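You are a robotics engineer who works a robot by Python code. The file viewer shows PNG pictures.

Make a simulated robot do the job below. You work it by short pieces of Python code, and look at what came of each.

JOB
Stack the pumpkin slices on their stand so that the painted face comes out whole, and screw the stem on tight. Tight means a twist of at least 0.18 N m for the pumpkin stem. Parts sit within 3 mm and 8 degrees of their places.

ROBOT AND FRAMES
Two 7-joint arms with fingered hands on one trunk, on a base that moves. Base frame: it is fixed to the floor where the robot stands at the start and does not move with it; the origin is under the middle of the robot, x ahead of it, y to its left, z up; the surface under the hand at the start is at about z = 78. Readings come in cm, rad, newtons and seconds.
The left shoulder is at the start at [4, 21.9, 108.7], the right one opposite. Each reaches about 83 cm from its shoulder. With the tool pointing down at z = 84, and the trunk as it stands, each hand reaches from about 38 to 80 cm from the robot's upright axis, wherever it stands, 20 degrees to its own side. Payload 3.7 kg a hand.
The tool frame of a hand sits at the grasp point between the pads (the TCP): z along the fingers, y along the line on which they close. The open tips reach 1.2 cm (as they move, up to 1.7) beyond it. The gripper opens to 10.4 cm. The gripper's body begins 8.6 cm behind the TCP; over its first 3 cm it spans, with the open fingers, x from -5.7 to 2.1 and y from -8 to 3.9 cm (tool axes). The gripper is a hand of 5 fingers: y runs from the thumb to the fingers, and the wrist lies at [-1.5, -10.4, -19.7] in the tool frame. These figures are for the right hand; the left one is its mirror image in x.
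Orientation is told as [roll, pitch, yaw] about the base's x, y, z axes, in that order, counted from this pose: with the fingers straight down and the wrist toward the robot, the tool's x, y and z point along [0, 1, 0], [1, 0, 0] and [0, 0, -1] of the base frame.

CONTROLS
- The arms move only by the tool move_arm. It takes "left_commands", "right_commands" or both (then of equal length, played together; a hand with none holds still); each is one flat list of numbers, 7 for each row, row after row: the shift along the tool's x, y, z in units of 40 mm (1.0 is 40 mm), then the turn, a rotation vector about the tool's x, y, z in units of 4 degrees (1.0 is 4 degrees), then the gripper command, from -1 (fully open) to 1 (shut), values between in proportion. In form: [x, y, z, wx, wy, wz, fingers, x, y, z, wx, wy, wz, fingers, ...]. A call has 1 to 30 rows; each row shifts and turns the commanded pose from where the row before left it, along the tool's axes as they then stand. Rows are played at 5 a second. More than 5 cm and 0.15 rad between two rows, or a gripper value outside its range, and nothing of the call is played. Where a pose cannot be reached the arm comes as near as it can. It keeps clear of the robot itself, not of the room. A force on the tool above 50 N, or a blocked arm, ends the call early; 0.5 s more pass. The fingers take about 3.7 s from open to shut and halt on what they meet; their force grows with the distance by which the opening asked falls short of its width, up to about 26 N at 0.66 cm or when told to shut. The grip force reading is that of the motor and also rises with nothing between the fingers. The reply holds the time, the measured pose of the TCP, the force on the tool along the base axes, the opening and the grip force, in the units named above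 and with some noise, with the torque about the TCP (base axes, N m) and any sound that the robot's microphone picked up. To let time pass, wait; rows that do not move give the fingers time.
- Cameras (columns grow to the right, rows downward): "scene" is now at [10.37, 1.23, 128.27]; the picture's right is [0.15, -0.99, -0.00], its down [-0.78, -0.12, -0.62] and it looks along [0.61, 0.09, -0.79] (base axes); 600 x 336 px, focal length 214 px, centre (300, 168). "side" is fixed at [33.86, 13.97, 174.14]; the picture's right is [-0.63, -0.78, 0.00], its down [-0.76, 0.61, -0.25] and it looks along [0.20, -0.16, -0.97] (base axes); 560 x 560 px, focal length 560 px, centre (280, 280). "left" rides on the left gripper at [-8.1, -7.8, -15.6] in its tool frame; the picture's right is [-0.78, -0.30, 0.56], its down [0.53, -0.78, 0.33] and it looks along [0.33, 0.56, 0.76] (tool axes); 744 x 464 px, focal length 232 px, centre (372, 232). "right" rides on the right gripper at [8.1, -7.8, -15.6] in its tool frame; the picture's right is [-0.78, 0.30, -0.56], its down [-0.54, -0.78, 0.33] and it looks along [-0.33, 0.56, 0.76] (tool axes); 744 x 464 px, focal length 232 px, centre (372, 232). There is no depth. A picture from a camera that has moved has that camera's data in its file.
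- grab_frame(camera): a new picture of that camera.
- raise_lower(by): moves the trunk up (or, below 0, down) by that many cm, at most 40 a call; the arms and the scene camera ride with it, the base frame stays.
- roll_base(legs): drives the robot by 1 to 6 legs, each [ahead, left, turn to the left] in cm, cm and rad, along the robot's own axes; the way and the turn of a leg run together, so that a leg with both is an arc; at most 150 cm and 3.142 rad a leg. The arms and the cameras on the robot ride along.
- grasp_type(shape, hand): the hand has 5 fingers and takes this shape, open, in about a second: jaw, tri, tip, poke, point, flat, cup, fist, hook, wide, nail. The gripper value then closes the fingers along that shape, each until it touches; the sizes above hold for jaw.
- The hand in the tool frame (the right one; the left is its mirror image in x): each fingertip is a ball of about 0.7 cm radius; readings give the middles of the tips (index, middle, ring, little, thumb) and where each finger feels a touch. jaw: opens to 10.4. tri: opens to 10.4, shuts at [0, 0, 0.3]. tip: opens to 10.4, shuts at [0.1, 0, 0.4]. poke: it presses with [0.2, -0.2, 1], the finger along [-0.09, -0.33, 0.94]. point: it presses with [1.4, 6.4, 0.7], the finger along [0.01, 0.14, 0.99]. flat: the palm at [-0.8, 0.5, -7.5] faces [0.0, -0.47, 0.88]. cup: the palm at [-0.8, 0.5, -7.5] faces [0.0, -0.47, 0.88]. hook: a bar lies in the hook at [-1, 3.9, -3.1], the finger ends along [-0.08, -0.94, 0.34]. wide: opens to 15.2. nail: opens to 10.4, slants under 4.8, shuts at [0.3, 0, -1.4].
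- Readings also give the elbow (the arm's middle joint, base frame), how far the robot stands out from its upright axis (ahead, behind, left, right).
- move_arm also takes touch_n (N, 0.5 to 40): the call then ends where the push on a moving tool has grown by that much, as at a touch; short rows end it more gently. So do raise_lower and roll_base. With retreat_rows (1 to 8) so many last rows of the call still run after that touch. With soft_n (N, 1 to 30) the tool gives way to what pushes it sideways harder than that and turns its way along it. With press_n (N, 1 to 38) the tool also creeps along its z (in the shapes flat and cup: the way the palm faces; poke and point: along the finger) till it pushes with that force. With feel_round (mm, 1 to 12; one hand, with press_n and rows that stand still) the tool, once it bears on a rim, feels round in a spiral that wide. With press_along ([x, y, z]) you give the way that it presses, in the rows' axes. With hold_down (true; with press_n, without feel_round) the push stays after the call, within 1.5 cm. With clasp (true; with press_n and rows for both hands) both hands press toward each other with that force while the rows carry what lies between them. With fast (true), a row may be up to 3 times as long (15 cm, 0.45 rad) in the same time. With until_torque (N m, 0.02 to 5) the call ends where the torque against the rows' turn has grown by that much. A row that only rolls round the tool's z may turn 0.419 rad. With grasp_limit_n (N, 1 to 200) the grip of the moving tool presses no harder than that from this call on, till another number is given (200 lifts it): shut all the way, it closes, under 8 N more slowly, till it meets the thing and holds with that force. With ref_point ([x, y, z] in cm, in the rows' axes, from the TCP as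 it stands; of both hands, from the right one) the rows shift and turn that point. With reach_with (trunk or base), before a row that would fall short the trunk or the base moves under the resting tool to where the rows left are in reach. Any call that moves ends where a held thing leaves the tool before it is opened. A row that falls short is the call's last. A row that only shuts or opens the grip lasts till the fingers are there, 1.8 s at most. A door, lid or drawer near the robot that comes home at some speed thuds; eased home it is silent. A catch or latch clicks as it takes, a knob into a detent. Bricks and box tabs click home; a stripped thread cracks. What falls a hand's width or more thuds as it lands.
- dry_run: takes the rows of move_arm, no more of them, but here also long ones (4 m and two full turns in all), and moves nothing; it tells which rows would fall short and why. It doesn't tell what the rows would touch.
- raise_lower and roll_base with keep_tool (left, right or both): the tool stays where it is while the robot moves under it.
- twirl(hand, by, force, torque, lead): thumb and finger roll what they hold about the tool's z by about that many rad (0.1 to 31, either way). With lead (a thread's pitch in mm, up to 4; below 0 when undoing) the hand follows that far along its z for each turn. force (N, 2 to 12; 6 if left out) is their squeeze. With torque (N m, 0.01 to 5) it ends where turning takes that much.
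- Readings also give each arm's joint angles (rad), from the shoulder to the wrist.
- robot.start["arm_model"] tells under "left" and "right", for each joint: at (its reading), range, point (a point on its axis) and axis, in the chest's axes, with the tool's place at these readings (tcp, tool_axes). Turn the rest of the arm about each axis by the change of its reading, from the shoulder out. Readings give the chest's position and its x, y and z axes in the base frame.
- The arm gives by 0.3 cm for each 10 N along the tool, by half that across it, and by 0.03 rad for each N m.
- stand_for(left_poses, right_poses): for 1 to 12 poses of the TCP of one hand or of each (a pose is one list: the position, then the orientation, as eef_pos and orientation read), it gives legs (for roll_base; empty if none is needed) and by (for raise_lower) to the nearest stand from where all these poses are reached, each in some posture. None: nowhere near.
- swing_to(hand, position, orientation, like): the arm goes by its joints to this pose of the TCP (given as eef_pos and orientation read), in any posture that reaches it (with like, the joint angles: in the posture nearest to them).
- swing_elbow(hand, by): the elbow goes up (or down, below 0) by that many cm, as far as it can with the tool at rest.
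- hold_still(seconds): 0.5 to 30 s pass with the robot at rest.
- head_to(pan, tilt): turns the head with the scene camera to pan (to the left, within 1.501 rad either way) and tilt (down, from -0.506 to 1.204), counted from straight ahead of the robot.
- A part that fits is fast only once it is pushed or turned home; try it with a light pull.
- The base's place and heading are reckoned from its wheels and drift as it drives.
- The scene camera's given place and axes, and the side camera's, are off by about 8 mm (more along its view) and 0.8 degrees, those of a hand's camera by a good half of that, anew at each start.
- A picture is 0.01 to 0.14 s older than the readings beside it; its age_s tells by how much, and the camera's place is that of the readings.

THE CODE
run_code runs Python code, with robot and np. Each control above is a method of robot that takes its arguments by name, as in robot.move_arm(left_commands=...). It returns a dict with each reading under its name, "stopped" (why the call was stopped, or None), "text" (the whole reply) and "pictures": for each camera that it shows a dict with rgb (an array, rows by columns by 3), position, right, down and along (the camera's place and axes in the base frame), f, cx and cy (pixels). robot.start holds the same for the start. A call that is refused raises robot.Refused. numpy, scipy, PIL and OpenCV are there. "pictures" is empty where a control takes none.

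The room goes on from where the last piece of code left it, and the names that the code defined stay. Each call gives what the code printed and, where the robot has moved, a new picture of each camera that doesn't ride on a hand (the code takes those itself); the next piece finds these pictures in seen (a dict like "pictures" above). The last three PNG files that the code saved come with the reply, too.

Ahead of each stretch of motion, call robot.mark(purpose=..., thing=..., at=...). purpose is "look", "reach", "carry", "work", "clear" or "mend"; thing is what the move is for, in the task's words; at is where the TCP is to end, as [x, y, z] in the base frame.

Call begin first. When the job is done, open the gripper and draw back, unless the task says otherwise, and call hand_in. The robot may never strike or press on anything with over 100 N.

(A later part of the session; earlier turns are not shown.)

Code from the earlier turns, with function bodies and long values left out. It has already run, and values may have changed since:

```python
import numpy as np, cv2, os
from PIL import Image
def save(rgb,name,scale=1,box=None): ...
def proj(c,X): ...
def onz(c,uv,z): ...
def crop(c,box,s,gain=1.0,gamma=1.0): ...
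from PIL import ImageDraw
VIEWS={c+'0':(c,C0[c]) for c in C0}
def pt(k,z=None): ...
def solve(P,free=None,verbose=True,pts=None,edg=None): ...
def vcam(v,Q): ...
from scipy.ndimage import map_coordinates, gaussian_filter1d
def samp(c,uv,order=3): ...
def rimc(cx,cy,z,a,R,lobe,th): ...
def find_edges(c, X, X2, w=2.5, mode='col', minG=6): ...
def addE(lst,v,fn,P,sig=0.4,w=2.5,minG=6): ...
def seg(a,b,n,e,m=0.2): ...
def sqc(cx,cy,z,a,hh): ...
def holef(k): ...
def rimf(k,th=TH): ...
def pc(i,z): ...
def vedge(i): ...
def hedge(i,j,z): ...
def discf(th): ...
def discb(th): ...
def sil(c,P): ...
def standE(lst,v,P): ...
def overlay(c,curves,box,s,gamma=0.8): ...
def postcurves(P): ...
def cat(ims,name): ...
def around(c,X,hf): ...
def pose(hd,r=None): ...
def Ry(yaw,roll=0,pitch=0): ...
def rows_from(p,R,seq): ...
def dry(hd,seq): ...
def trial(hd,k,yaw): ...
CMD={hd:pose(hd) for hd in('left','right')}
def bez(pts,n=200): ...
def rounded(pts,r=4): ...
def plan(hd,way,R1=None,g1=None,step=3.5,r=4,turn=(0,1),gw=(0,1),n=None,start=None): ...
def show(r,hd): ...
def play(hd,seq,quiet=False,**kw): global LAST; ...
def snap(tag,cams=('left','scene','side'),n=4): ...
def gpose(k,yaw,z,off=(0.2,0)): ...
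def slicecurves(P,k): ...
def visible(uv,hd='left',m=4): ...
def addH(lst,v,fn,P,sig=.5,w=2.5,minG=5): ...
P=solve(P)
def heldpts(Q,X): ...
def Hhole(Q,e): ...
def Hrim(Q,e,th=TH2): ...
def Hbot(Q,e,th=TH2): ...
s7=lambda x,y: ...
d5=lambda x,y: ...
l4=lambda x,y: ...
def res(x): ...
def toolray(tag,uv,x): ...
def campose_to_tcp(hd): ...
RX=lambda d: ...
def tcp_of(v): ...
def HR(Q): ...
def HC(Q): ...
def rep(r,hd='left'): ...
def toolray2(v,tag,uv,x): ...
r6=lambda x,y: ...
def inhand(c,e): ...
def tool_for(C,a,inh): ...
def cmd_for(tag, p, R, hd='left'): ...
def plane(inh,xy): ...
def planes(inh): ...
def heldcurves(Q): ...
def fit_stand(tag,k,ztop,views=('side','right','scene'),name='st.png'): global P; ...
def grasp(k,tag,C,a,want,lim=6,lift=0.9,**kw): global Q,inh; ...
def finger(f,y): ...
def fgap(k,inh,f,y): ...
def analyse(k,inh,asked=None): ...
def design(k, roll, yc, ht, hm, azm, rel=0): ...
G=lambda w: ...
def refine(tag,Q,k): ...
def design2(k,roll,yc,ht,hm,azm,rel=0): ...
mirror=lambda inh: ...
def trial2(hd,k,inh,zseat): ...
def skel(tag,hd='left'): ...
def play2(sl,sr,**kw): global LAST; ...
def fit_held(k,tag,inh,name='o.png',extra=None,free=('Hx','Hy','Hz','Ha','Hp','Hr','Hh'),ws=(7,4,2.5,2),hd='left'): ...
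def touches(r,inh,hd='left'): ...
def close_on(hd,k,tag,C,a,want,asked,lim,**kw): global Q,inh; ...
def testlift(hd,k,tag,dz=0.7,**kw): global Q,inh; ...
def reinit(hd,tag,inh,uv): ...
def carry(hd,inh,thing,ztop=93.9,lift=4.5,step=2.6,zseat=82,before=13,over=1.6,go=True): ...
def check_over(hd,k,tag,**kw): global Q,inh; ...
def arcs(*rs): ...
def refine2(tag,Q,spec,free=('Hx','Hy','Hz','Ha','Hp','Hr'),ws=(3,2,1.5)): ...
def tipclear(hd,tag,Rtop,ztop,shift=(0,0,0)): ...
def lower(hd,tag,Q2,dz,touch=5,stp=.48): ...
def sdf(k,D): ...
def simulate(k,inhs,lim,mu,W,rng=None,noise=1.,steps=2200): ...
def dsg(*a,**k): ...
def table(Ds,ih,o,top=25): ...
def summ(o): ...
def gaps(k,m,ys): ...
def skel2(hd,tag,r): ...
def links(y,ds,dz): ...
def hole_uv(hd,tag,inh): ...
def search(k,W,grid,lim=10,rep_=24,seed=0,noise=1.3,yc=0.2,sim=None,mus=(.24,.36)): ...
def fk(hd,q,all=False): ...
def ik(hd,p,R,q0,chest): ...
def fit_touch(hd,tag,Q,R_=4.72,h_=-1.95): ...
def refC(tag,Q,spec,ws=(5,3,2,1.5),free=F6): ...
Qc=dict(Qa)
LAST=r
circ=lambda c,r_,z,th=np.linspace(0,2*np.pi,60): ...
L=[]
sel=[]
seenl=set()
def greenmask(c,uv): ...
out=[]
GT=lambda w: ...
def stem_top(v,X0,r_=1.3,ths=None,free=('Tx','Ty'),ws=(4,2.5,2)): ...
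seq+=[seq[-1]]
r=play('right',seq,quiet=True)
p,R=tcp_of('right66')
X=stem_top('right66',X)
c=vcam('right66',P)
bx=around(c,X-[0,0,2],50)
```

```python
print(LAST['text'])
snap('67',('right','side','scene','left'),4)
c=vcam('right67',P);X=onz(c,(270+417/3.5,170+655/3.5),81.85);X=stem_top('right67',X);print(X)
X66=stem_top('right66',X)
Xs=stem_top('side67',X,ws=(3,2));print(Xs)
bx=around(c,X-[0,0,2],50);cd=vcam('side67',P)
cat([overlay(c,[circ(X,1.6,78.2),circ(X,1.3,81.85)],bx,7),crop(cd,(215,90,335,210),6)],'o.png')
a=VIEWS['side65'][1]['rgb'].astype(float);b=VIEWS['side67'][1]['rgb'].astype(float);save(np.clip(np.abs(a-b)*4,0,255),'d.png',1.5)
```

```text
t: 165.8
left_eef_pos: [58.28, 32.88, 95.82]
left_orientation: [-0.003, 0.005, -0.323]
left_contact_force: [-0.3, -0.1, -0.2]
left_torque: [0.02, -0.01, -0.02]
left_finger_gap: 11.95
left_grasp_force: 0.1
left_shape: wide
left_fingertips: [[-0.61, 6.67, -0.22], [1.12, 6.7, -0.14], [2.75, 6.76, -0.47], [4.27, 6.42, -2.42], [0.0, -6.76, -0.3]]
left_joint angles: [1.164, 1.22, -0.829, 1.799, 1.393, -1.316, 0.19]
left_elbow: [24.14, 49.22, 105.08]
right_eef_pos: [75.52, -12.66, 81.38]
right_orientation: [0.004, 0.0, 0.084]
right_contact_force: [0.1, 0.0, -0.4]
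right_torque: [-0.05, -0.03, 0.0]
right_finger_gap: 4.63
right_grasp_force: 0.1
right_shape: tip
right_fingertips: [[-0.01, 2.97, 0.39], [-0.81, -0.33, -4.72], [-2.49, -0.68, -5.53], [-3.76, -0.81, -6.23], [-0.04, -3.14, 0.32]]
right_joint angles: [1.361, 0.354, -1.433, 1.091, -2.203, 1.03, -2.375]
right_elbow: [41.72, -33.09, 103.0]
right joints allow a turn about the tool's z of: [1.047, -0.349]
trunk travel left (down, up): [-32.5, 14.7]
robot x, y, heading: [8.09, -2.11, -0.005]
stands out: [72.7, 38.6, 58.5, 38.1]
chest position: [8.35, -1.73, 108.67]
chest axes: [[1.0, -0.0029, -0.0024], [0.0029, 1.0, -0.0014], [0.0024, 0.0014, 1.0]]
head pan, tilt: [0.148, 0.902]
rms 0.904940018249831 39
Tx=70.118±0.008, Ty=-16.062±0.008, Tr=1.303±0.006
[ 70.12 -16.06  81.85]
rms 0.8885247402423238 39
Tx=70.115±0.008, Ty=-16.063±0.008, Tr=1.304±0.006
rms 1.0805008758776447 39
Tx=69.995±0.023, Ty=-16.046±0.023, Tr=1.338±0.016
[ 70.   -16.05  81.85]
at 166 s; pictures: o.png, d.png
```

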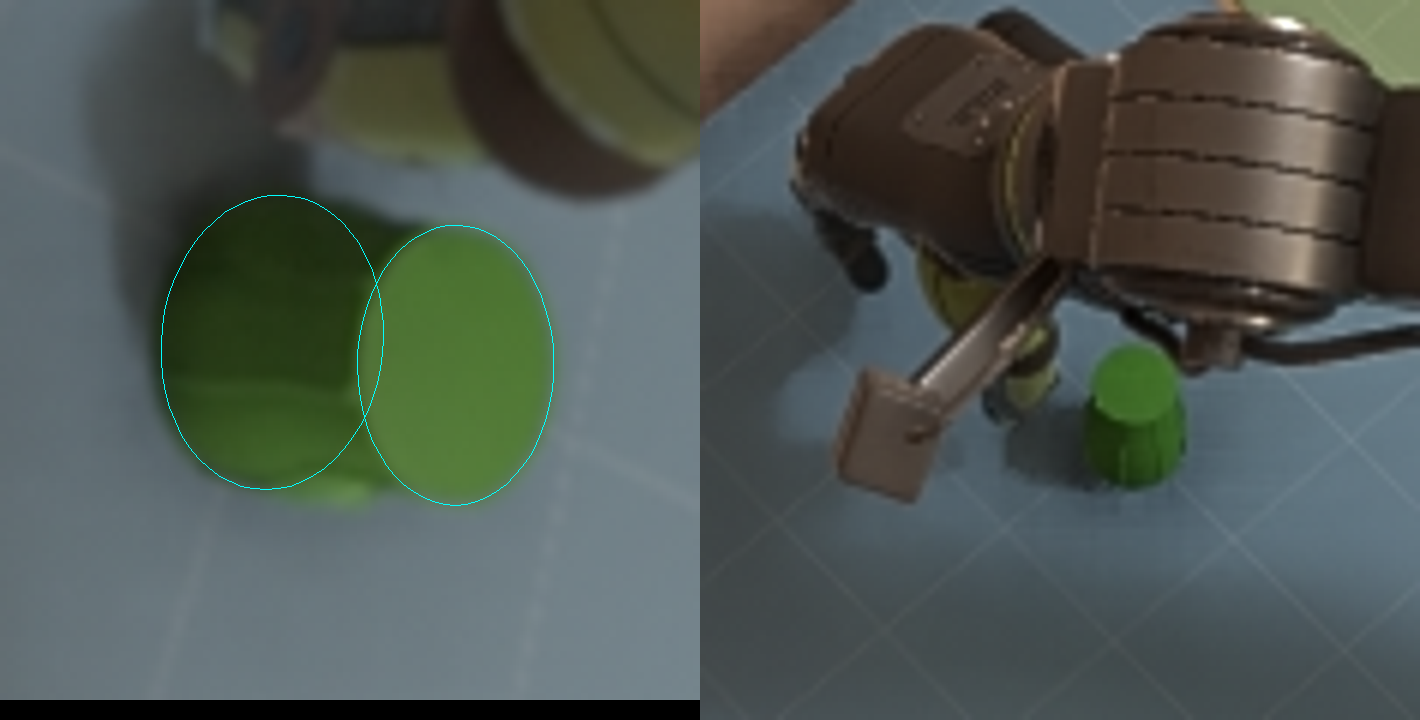

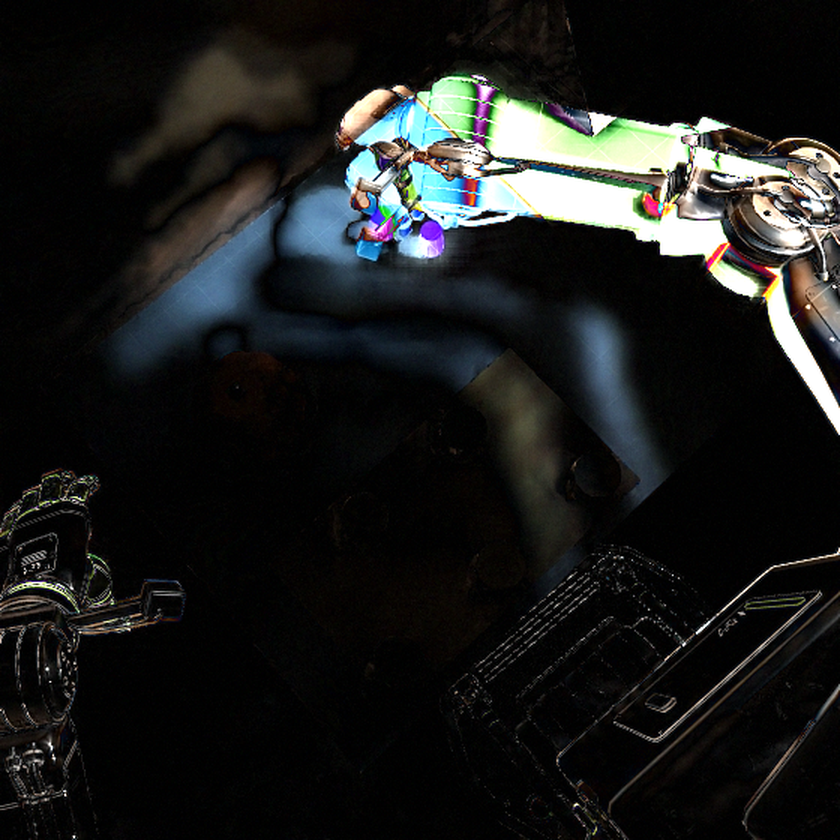

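```python
p1,R=cmd_for('67',np.array([X[0],X[1],83.0]),Ry(5),'right');p0=CMD['right'][0]
robot.mark(purpose='mend',thing='pumpkin stem',at=[float(X[0]),float(X[1]),81.1])
seq=plan('right',[p0+[-.5,0,3.2],p1+[0.3,0.3,1.7],p1],R,r=[2,1.6],n=8)
r=play('right',seq,quiet=True);rep(r,'right')
snap('68',('right',),4);p,R=tcp_of('right68')
X=stem_top('right68',X);print(p,X,R.T@(X-p),np.degrees(LAST['right_orientation']))
c=vcam('right68',P);bx=around(c,X-[0,0,2],50)
cat([crop(c,(270,170,480,390),3.5),overlay(c,[circ(X,1.6,78.2),circ(X,1.3,81.85)],bx,7.5)],'o.png')
```

```text
t 167.8 None tcp [70.03, -16.24, 83.1] F [-0.4, 1.1, -0.2] Ftool [ 1.1 -0.3  0.2] Ttool [-0.01 -0.   -0.03] gap 4.64 grip 0.1
  tips [[-0.01, 2.97, 0.39], [-0.81, -0.33, -4.72], [-2.49, -0.68, -5.53], [-3.76, -0.81, -6.23], [-0.04, -3.14, 0.32]]
  touch None
rms 0.98356669989046 39
Tx=70.111±0.011, Ty=-16.259±0.011, Tr=1.308±0.008
[ 70.06 -16.3   83.03] [ 70.11 -16.26  81.85] [0.04 0.05 1.18] [-0.4  -0.11  4.76]
at 168 s; pictures: scene, side, o.png
```

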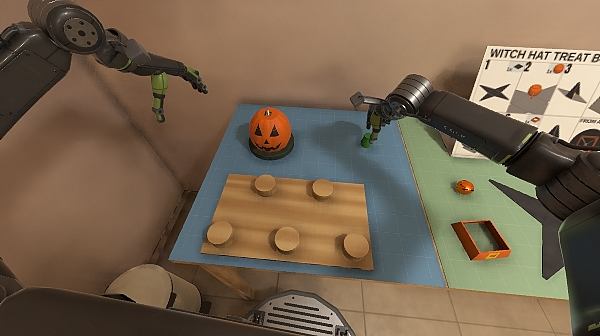

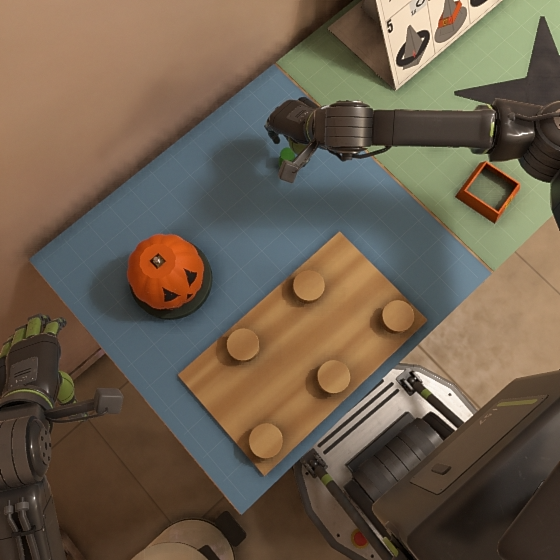

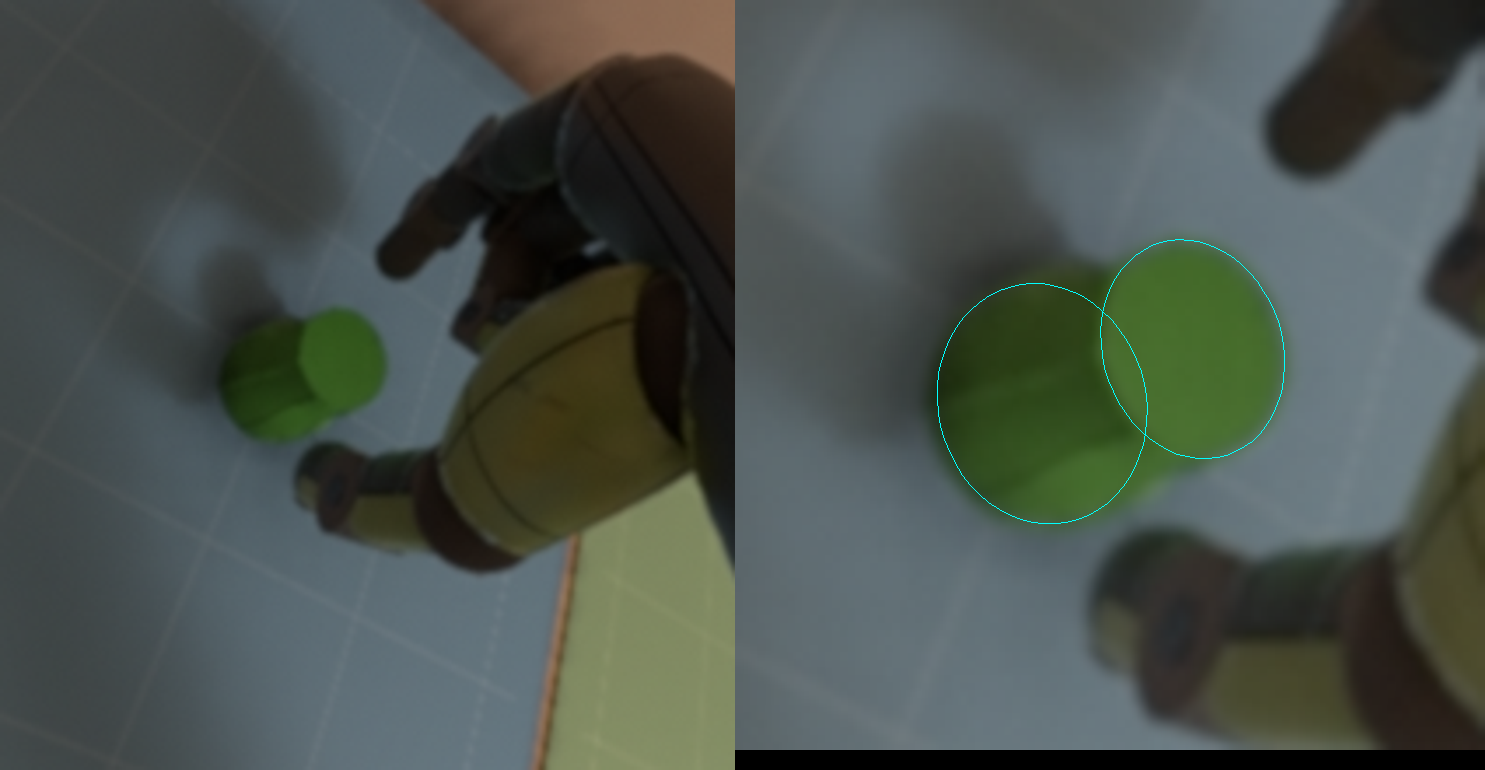

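```python
robot.mark(purpose='reach',thing='pumpkin stem',at=[float(X[0]),float(X[1]),81.15])
p1,R=cmd_for('68',np.array([X[0],X[1]+.03,81.15]),Ry(5),'right')
r=play('right',plan('right',[p1],R,g1=GT(3.8),n=4),quiet=True);rep(r,'right')
snap('69',('right',),3);p,R=tcp_of('right69');X=stem_top('right69',X);loc=R.T@(X-p);print(p,X,loc)
if np.hypot(*loc[:2])<.25:
    p,R=CMD['right'];r=play('right',[(p,R,1)]*3,quiet=True,grasp_limit_n=9);rep(r,'right')
    snap('70',('right',),3);p,R=tcp_of('right70');X=stem_top('right70',X);print(p,X,R.T@(X-p))
    c=vcam('right70',P);bx=around(c,X-[0,0,2],50)
    cat([crop(c,(270,170,480,390),3.5),overlay(c,[circ(X,1.6,78.2),circ(X,1.3,81.85)],bx,7.5)],'o.png')
```

```text
t 169.1 None tcp [70.23, -16.26, 81.27] F [-0.2, 0.2, 0.0] Ftool [ 0.2 -0.2  0. ] Ttool [-0.02 -0.02 -0.03] gap 3.72 grip 0.0
  tips [[-0.02, 2.63, 0.45], [-0.77, -0.42, -4.76], [-2.49, -0.68, -5.53], [-3.59, -0.87, -6.18], [-0.05, -2.6, 0.25]]
  touch None
rms 1.02809985472994 38
Tx=70.075±0.012, Ty=-16.121±0.010, Tr=1.301±0.008
[ 70.08 -16.25  81.12] [ 70.08 -16.12  81.85] [ 0.13  0.   -0.73]
t 170.7 None tcp [70.24, -16.29, 81.28] F [0.03, 0.11, 0.12] Ftool [ 0.1  0.  -0.1] Ttool [0.03 0.   0.  ] gap 2.08 grip 9.1
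  tips [[0.01, 1.8, 0.34], [-0.81, -0.46, -5.47], [-2.49, -0.72, -6.18], [-3.62, -0.67, -6.71], [-0.02, -1.93, 0.3]]
  touch [[0.01, 1.41, 0.51], None, None, None, [-0.05, -1.45, 0.33]]
rms 1.0330767566729877 39
Tx=70.064±0.011, Ty=-16.106±0.011, Tr=1.309±0.008
[ 70.09 -16.28  81.14] [ 70.06 -16.11  81.85] [ 0.17 -0.01 -0.71]
at 171 s; pictures: scene, side, o.png
```

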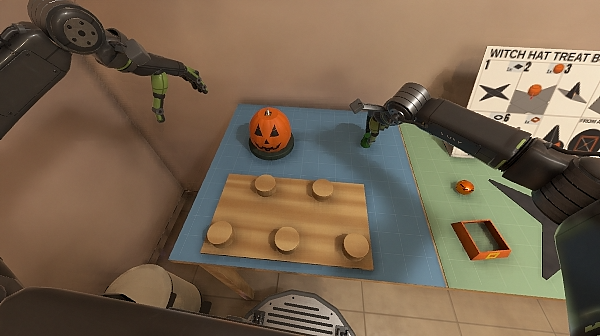

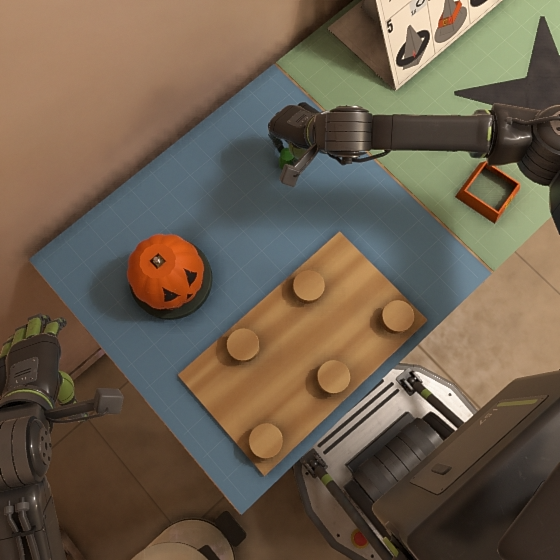

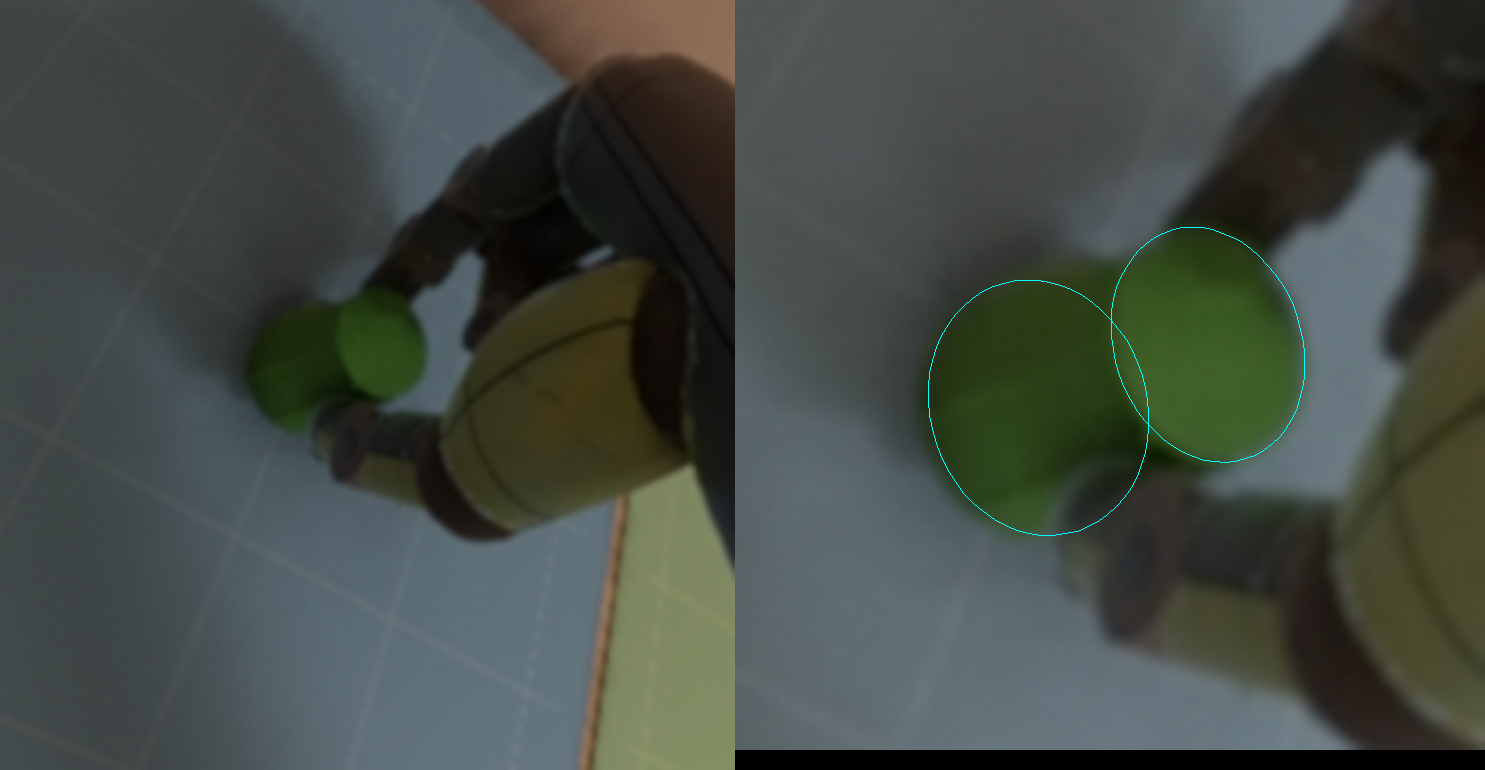

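```python
p0=CMD['right'][0];R1=Ry(28);p1=np.array([65.55,14.15,96.0])-R1@np.array([.15,0,0])
seq=plan('right',[p0+[0,0,8],p1+[1,-9,1.6],p1+[0,-1,1.2],p1],R1,r=[5,4,1.2],turn=(.2,.9),step=3.2)
t=robot.dry_run(right_commands=rows_from(*CMD['right'],seq+[(p1-[0,0,3.2],R1,1)]))['text'];print(t,len(seq))
if t.startswith('every'):
    robot.mark(purpose='carry',thing='pumpkin stem',at=[float(p1[0]),float(p1[1]),94.4])
    r=play('right',seq+[seq[-1]],quiet=True);rep(r,'right');print(r["right joints allow a turn about the tool's z of"])
    snap('71',('right','left','scene','side'),5);p,R=tcp_of('right71');X=p+R@[.17,0,-.71];print(p)
    Qc.update(Hx=65.55,Hy=14.15,Hz=89.85)
    ims=[]
    for cn,hf in(('right',60),('left',45),('scene',22)):
        c=vcam(cn+'71',P);bx=around(c,[65.5,14.15,92.5],hf);ims.append(overlay(c,[circ(X,1.6,X[2]-3.65),circ(X,1.3,X[2])]+heldcurves(Qc)[::2],bx,300/hf))
    cat(ims,'o.png')
```

```text
every row is in reach
right fingertips at the last pose, as now bent (base frame): [[67.2, 14.8, 92.5], [65.7, 13.1, 98.4], [66.2, 11.5, 99.1], [66.7, 10.5, 99.6], [63.9, 13.1, 92.6]] 17
t 174.4 None tcp [65.72, 13.99, 95.87] F [0.3, -0.3, -1.2] Ftool [-0.4  0.1  1.2] Ttool [-0.   -0.01 -0.02] gap 2.15 grip 8.5
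  tips [[0.01, 1.8, 0.34], [-0.73, -0.27, -5.87], [-2.44, -0.4, -6.61], [-3.74, -0.47, -7.02], [-0.02, -1.93, 0.3]]
  touch [[0.08, 1.41, 0.49], None, None, None, [0.04, -1.39, 0.36]]
[0.698, -0.349]
[65.73 14.08 96.05]
at 174 s; pictures: scene, side, o.png
```

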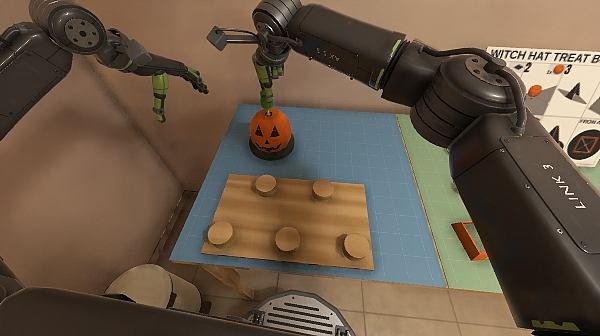

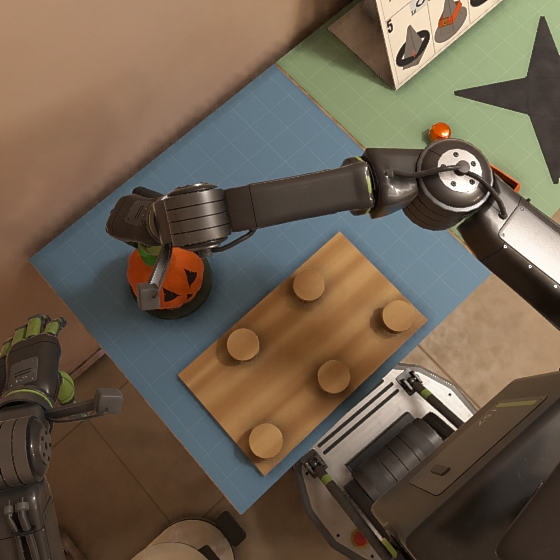

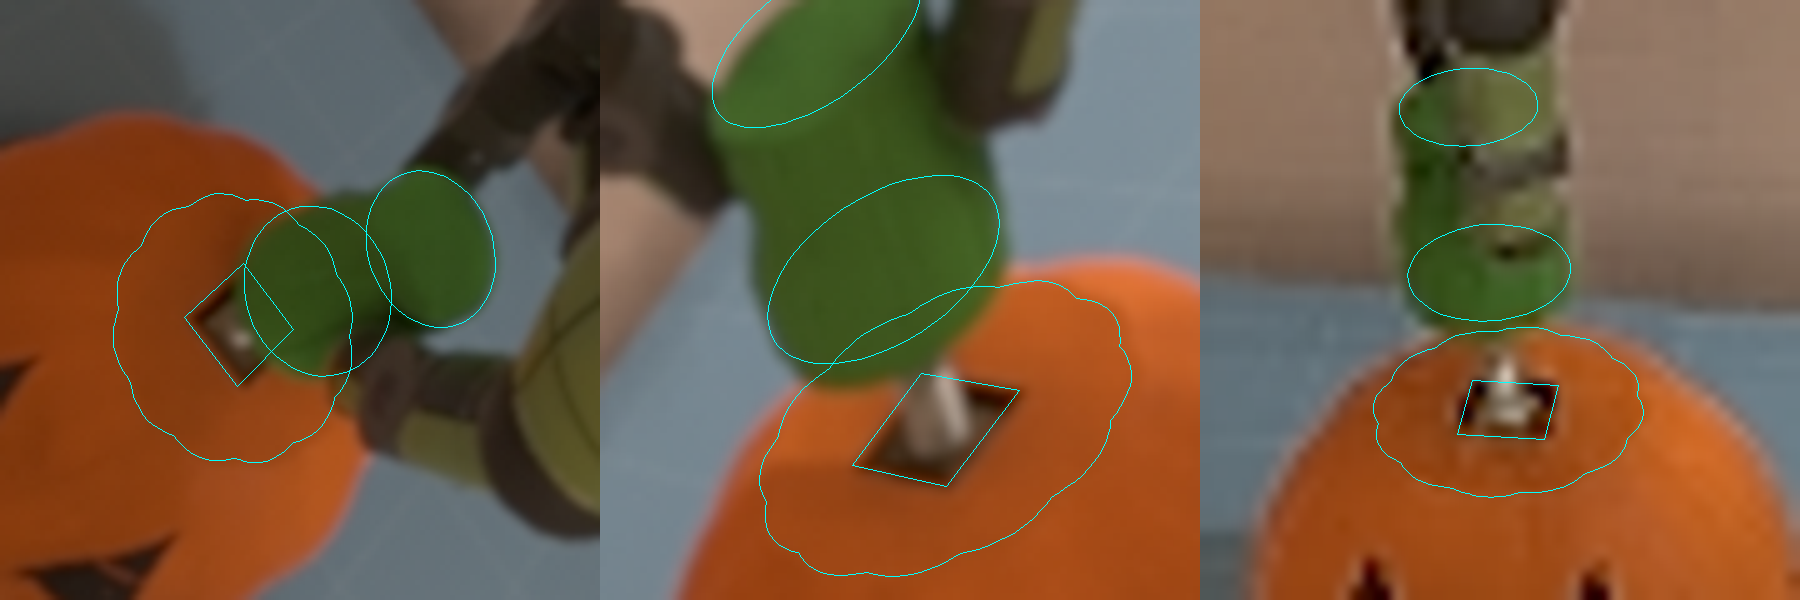

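```python
def rectv(v,S=(65.55,14.15),z0=88,z1=98.5,sc=60,hw=3.5):
    c=vcam(v,P);d=np.array(S)-c['position'][:2];d/=np.linalg.norm(d);e=np.array([d[1],-d[0],0])
    s=np.linspace(-hw,hw,int(2*hw*sc));z=np.linspace(z1,z0,int((z1-z0)*sc));X=np.array([*S,0])+s[None,:,None]*e+z[:,None,None]*np.array([0,0,1.])
    return samp(c,proj(c,X.reshape(-1,3)).reshape(len(z),len(s),2)),s,z,e
def edgepair(im,s,z,zz,hw,w=.35,c0=0):
    j=np.abs(z-zz).argmin();row=im[j-6:j+7].mean(0);g=np.linalg.norm(gaussian_filter1d(row,2,axis=0,order=1),axis=1);o=[]
    for sg in(-1,1):
        m=np.abs(s-c0-sg*hw)<w;o.append(s[m][g[m].argmax()])
    return round(float(np.mean(o)),2),round(float(o[1]-o[0])/2,2)
def showrect(tag,cams=('left','scene','right'),name='a.png',**kw):
    out=[]
    for cn in cams:
        im,s,z,e=rectv(cn+tag,**kw);I=Image.fromarray((255*(np.clip(im,0,255)/255)**.7).astype(np.uint8));D=ImageDraw.Draw(I)
        for zz in range(89,99): y=np.abs(z-zz).argmin();D.line([(0,y),(25,y)],fill='cyan');D.text((28,y-5),str(zz),fill='cyan')
        D.line([(len(s)/2,0),(len(s)/2,len(z))],fill='cyan');out.append(I)
    cat(out,name)
showrect('71',('left','scene','right','side'))
for cn in('left','scene','right'):
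    im,s,z,e=rectv(cn+'71');print(cn,e[:2],'foot',[edgepair(im,s,z,zz,1.6) for zz in(93,93.3,93.6,93.9)],'top',edgepair(im,s,z,96.6,1.3),'stud',[edgepair(im,s,z,zz,.4,.25) for zz in(90.0,90.3,90.6,90.9)],'C top',edgepair(im,s,z,89.85,2.72))
    Qh=dict(Qc)
    for w in(4,2.5,2):
        L=[];addE(L,cn+'71',(lambda Q,e:Hhole(Q,e)[:14]) if cn=='right' else Hhole,Qh,.4,w);Qh=solve(Qh,['Hx','Hy'],False,[],L)
    print('  hole',HC(Qh),'lateral',(HC(Qh)-[65.55,14.15,0])@e)
```

```text
left [-0.63 -0.78] foot [(-0.08, 1.65), (-0.09, 1.65), (-0.1, 1.65), (-0.1, 1.65)] top (-0.17, 1.36) stud [(0.07, 0.44), (0.08, 0.43), (0.04, 0.42), (-0.03, 0.23)] C top (0.07, 2.8)
  hole [65.45 14.16 89.85] lateral 0.05569292932834565
scene [ 0.31 -0.95] foot [(-0.1, 1.63), (-0.09, 1.62), (-0.08, 1.6), (-0.05, 1.6)] top (0.03, 1.54) stud [(0.0, 0.64), (-0.05, 0.28), (0.03, 0.2), (0.04, 0.2)] C top (0.05, 2.75)
  hole [65.95 14.22 89.85] lateral 0.0542382181589476
right [-0.3  -0.95] foot [(-0.05, 1.56), (0.03, 1.62), (0.05, 1.66), (-0.15, 1.46)] top (0.12, 1.5) stud [(-0.03, 0.51), (-0.18, 0.38), (-0.04, 0.53), (-0.06, 0.53)] C top (0.1, 2.83)
  hole [65.65 14.04 89.85] lateral 0.07452481026702298
at 174 s; pictures: a.png
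```

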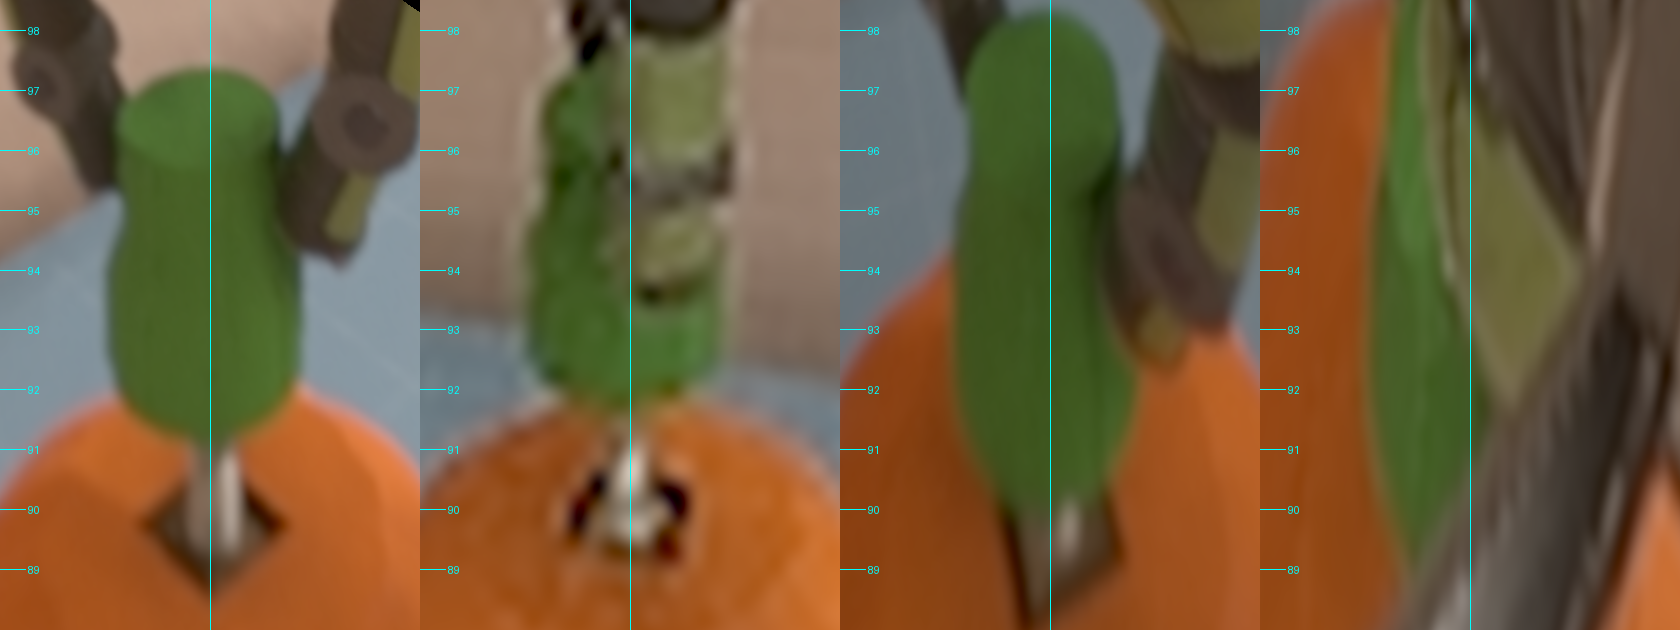

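```python
def offs(tag,zf):
    A=[];b=[]
    for cn in('left','scene'):
        im,s,z,e=rectv(cn+tag);f=np.median([edgepair(im,s,z,zz,1.62)[0] for zz in(zf+.5,zf+.7,zf+.9)]);ct=edgepair(im,s,z,89.85,2.77)[0]
        A.append(e[:2]);b.append(ct-f);print(cn,'foot',f,'C',ct,'top',edgepair(im,s,z,zf+4,1.33))
    d=np.linalg.solve(A,b);print('to move',d);return d
p,R=CMD['right'];seq=plan('right',[p+[-.04,-.16,-.9]],n=3);r=play('right',seq+[seq[-1]],quiet=True,touch_n=3);rep(r,'right')
snap('72',('right','left','scene'),5);print(tcp_of('right72')[0]);showrect('72');d=offs('72',91.65)
```

```text
t 175.4 None tcp [65.69, 14.04, 95.01] F [0.3, 0.0, -0.5] Ftool [-0.1  0.3  0.5] Ttool [0.02 0.01 0.03] gap 2.14 grip 9.0
  tips [[0.01, 1.8, 0.34], [-0.73, -0.27, -5.87], [-2.44, -0.4, -6.61], [-3.74, -0.47, -7.02], [0.14, -1.97, 0.3]]
  touch [[-0.06, 1.42, 0.48], None, None, None, [0.11, -1.38, 0.39]]
[65.65 13.89 95.03]
left foot -0.01 C 0.08 top (-0.08, 1.34)
scene foot -0.17 C 0.16 top (0.06, 1.54)
to move [ 0.21 -0.28]
at 175 s; pictures: scene, side, a.png
```

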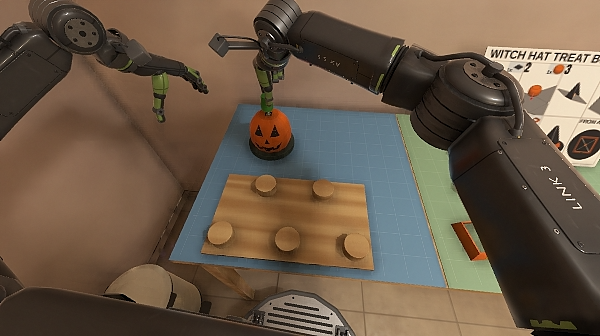

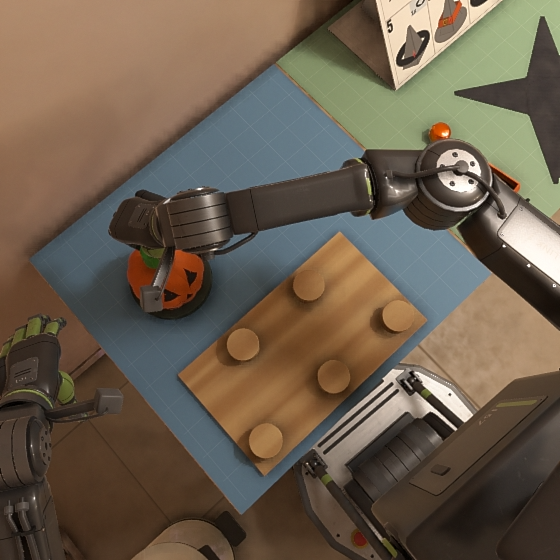

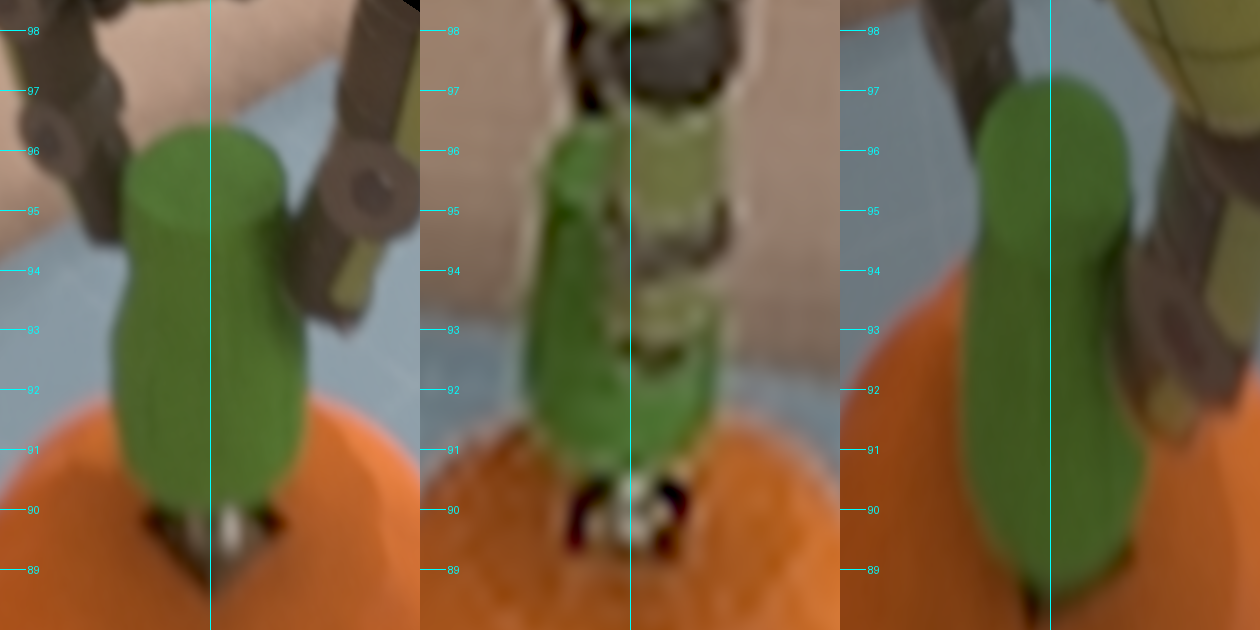

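```python
p,R=CMD['right'];n=8;seq=[(p+[0,-.07,-1.3*i/n],R,1) for i in range(1,n+1)];seq+=[seq[-1]]*2
r=play('right',seq,quiet=True,touch_n=2.5);rep(r,'right')
snap('73',('right','left','scene'),5);print(tcp_of('right73')[0]);showrect('73');d=offs('73',tcp_of('right73')[0][2]-3.45)
```

```text
t 177.6 None tcp [65.66, 13.78, 93.99] F [0.95, 1.14, 0.59] Ftool [ 0.6  1.4 -0.6] Ttool [-0.05  0.04  0.01] gap 2.15 grip 9.0
  tips [[0.01, 1.8, 0.34], [-0.73, -0.27, -5.87], [-2.44, -0.4, -6.61], [-3.74, -0.47, -7.02], [0.14, -1.97, 0.3]]
  touch [[0.03, 1.4, 0.49], None, None, None, [0.12, -1.44, 0.35]]
[65.63 13.74 93.93]
left foot 0.08 C 0.07 top (0.09, 1.35)
scene foot -0.06 C 0.17 top (0.2, 1.48)
to move [ 0.23 -0.17]
at 178 s; pictures: scene, side, a.png
```

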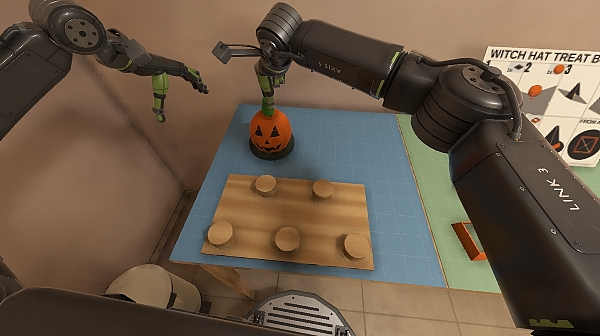

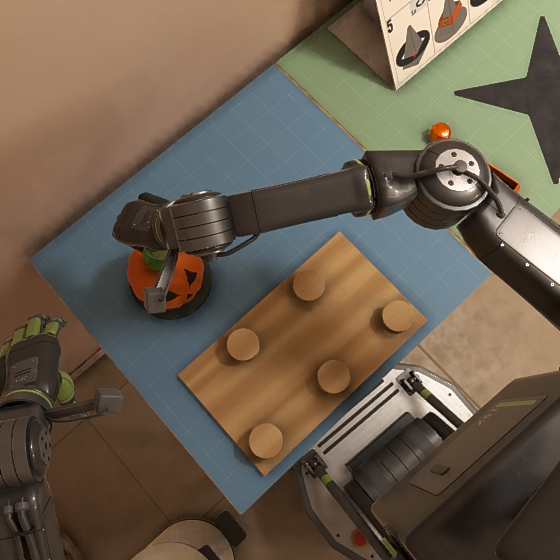

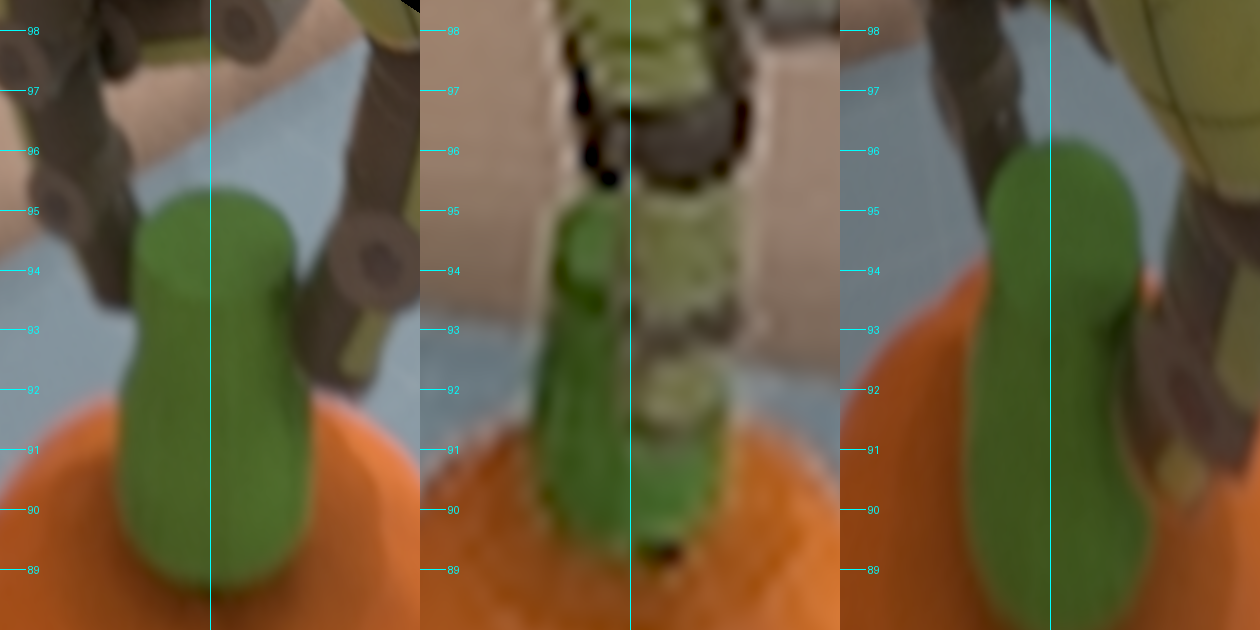

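```python
robot.mark(purpose='work',thing='pumpkin stem',at=[65.6,13.9,93.3])
def stemz(tag):
    im,s,z,e=rectv('left'+tag);col=im[:,np.abs(s-.08)<.2].mean(1);g=col[:,1]/(col[:,0]+1);gg=gaussian_filter1d(col[:,0],3,order=1)
    m=(z<90)&(z>88.05);lo=z[m][gg[m].argmax()]
    X=stem_top('left'+tag,[65.5,14.1,tcp_of('right'+tag)[0][2]+.5],ths=np.radians(np.arange(-110,40,5.)),free=('Tz','Ty'),ws=(8,5,3,2));print('front edge',lo.round(2),'top',X)
p,R=CMD['right'];seq=[(p+np.array([.03,.1,0])*min(1,i/2),R,1) for i in range(1,6)]
r=play('right',seq,quiet=True,press_n=2.5);rep(r,'right')
snap('74',('right','left','scene'),5);print(tcp_of('right74')[0]);showrect('74',z0=87);stemz('73');stemz('74')
```

```text
t 178.8 None tcp [65.59, 13.87, 93.67] F [1.14, 0.6, 1.66] Ftool [ 0.   1.3 -1.7] Ttool [-0.03 -0.05  0.03] gap 2.15 grip 8.8
  tips [[0.01, 1.8, 0.34], [-0.73, -0.27, -5.87], [-2.44, -0.4, -6.61], [-3.74, -0.47, -7.02], [0.14, -1.97, 0.3]]
  touch [[-0.01, 1.43, 0.51], None, None, None, [0.19, -1.41, 0.32]]
[65.54 13.94 93.67]
rms 0.5952274295030823 30
Tz=94.393±0.031, Ty=14.069±0.019, Tr=1.365±0.032
front edge 88.43 top [65.5  14.07 94.39]
rms 0.7013247447799449 30
Tz=94.267±0.034, Ty=14.166±0.021, Tr=1.330±0.039
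front edge 88.27 top [65.5  14.17 94.27]
at 179 s; pictures: scene, side, a.png
```

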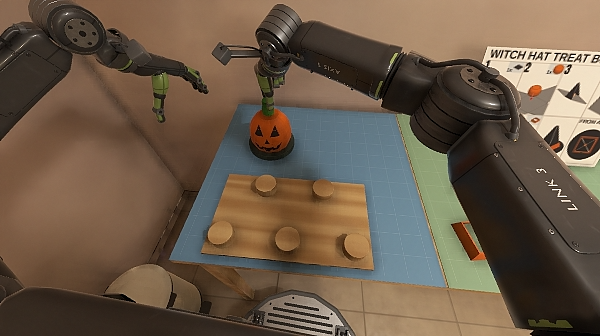

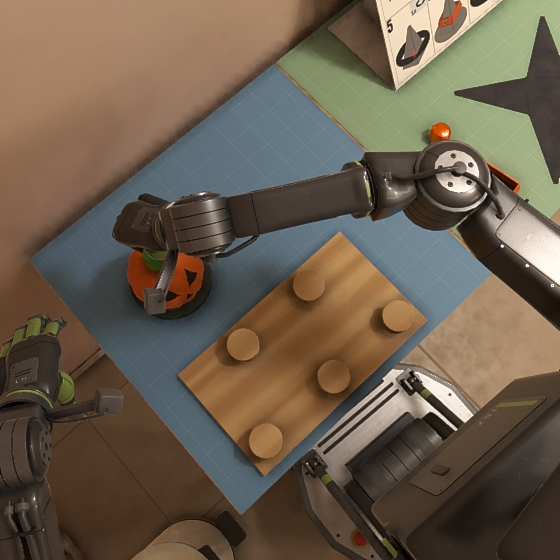

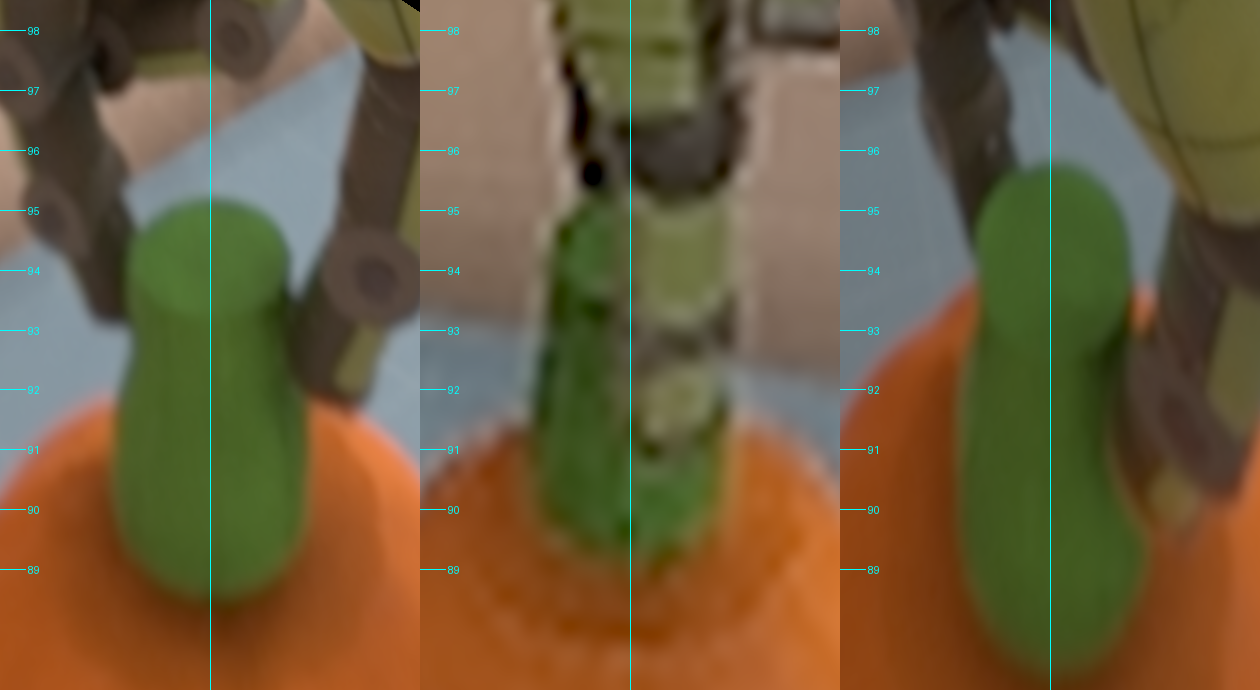

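```python
r=robot.twirl(hand='right',by=3.2,force=7,torque=0.08,lead=2.0);LAST=r;CMD['right']=pose('right')
print('\n'.join(l for l in r['text'].split('\n') if not l.startswith(('left','chest','head','stands','trunk'))))
snap('75',('right','left','scene'),5);print(tcp_of('right75')[0]);showrect('75',z0=87);stemz('75')
```

```text
t: 189.6
right_eef_pos: [65.6, 13.9, 93.46]
right_orientation: [0.004, 0.0, 0.489]
right_contact_force: [-0.1, 0.0, 0.2]
right_torque: [0.0, -0.03, -0.01]
right_finger_gap: 3.0
right_grasp_force: 0.0
right_shape: tip
right_fingertips: [[0.65, 2.16, 0.44], [-0.79, -0.31, -5.16], [-2.46, -0.6, -6.01], [-3.65, -0.7, -6.63], [-0.57, -2.34, 0.27]]
right_joint angles: [1.635, -0.105, -1.511, 1.049, -1.96, 1.145, -2.398]
right_elbow: [43.21, -18.51, 111.25]
robot x, y, heading: [8.09, -2.12, -0.005]
fingers rolled: 3.194
strokes: 5
[65.6  13.85 93.4 ]
rms 0.17285979385817943 30
Tz=94.208±0.030, Ty=14.128±0.016, Tr=1.275±0.029
front edge 88.15 top [65.5  14.13 94.21]
at 190 s; pictures: scene, side, a.png
```

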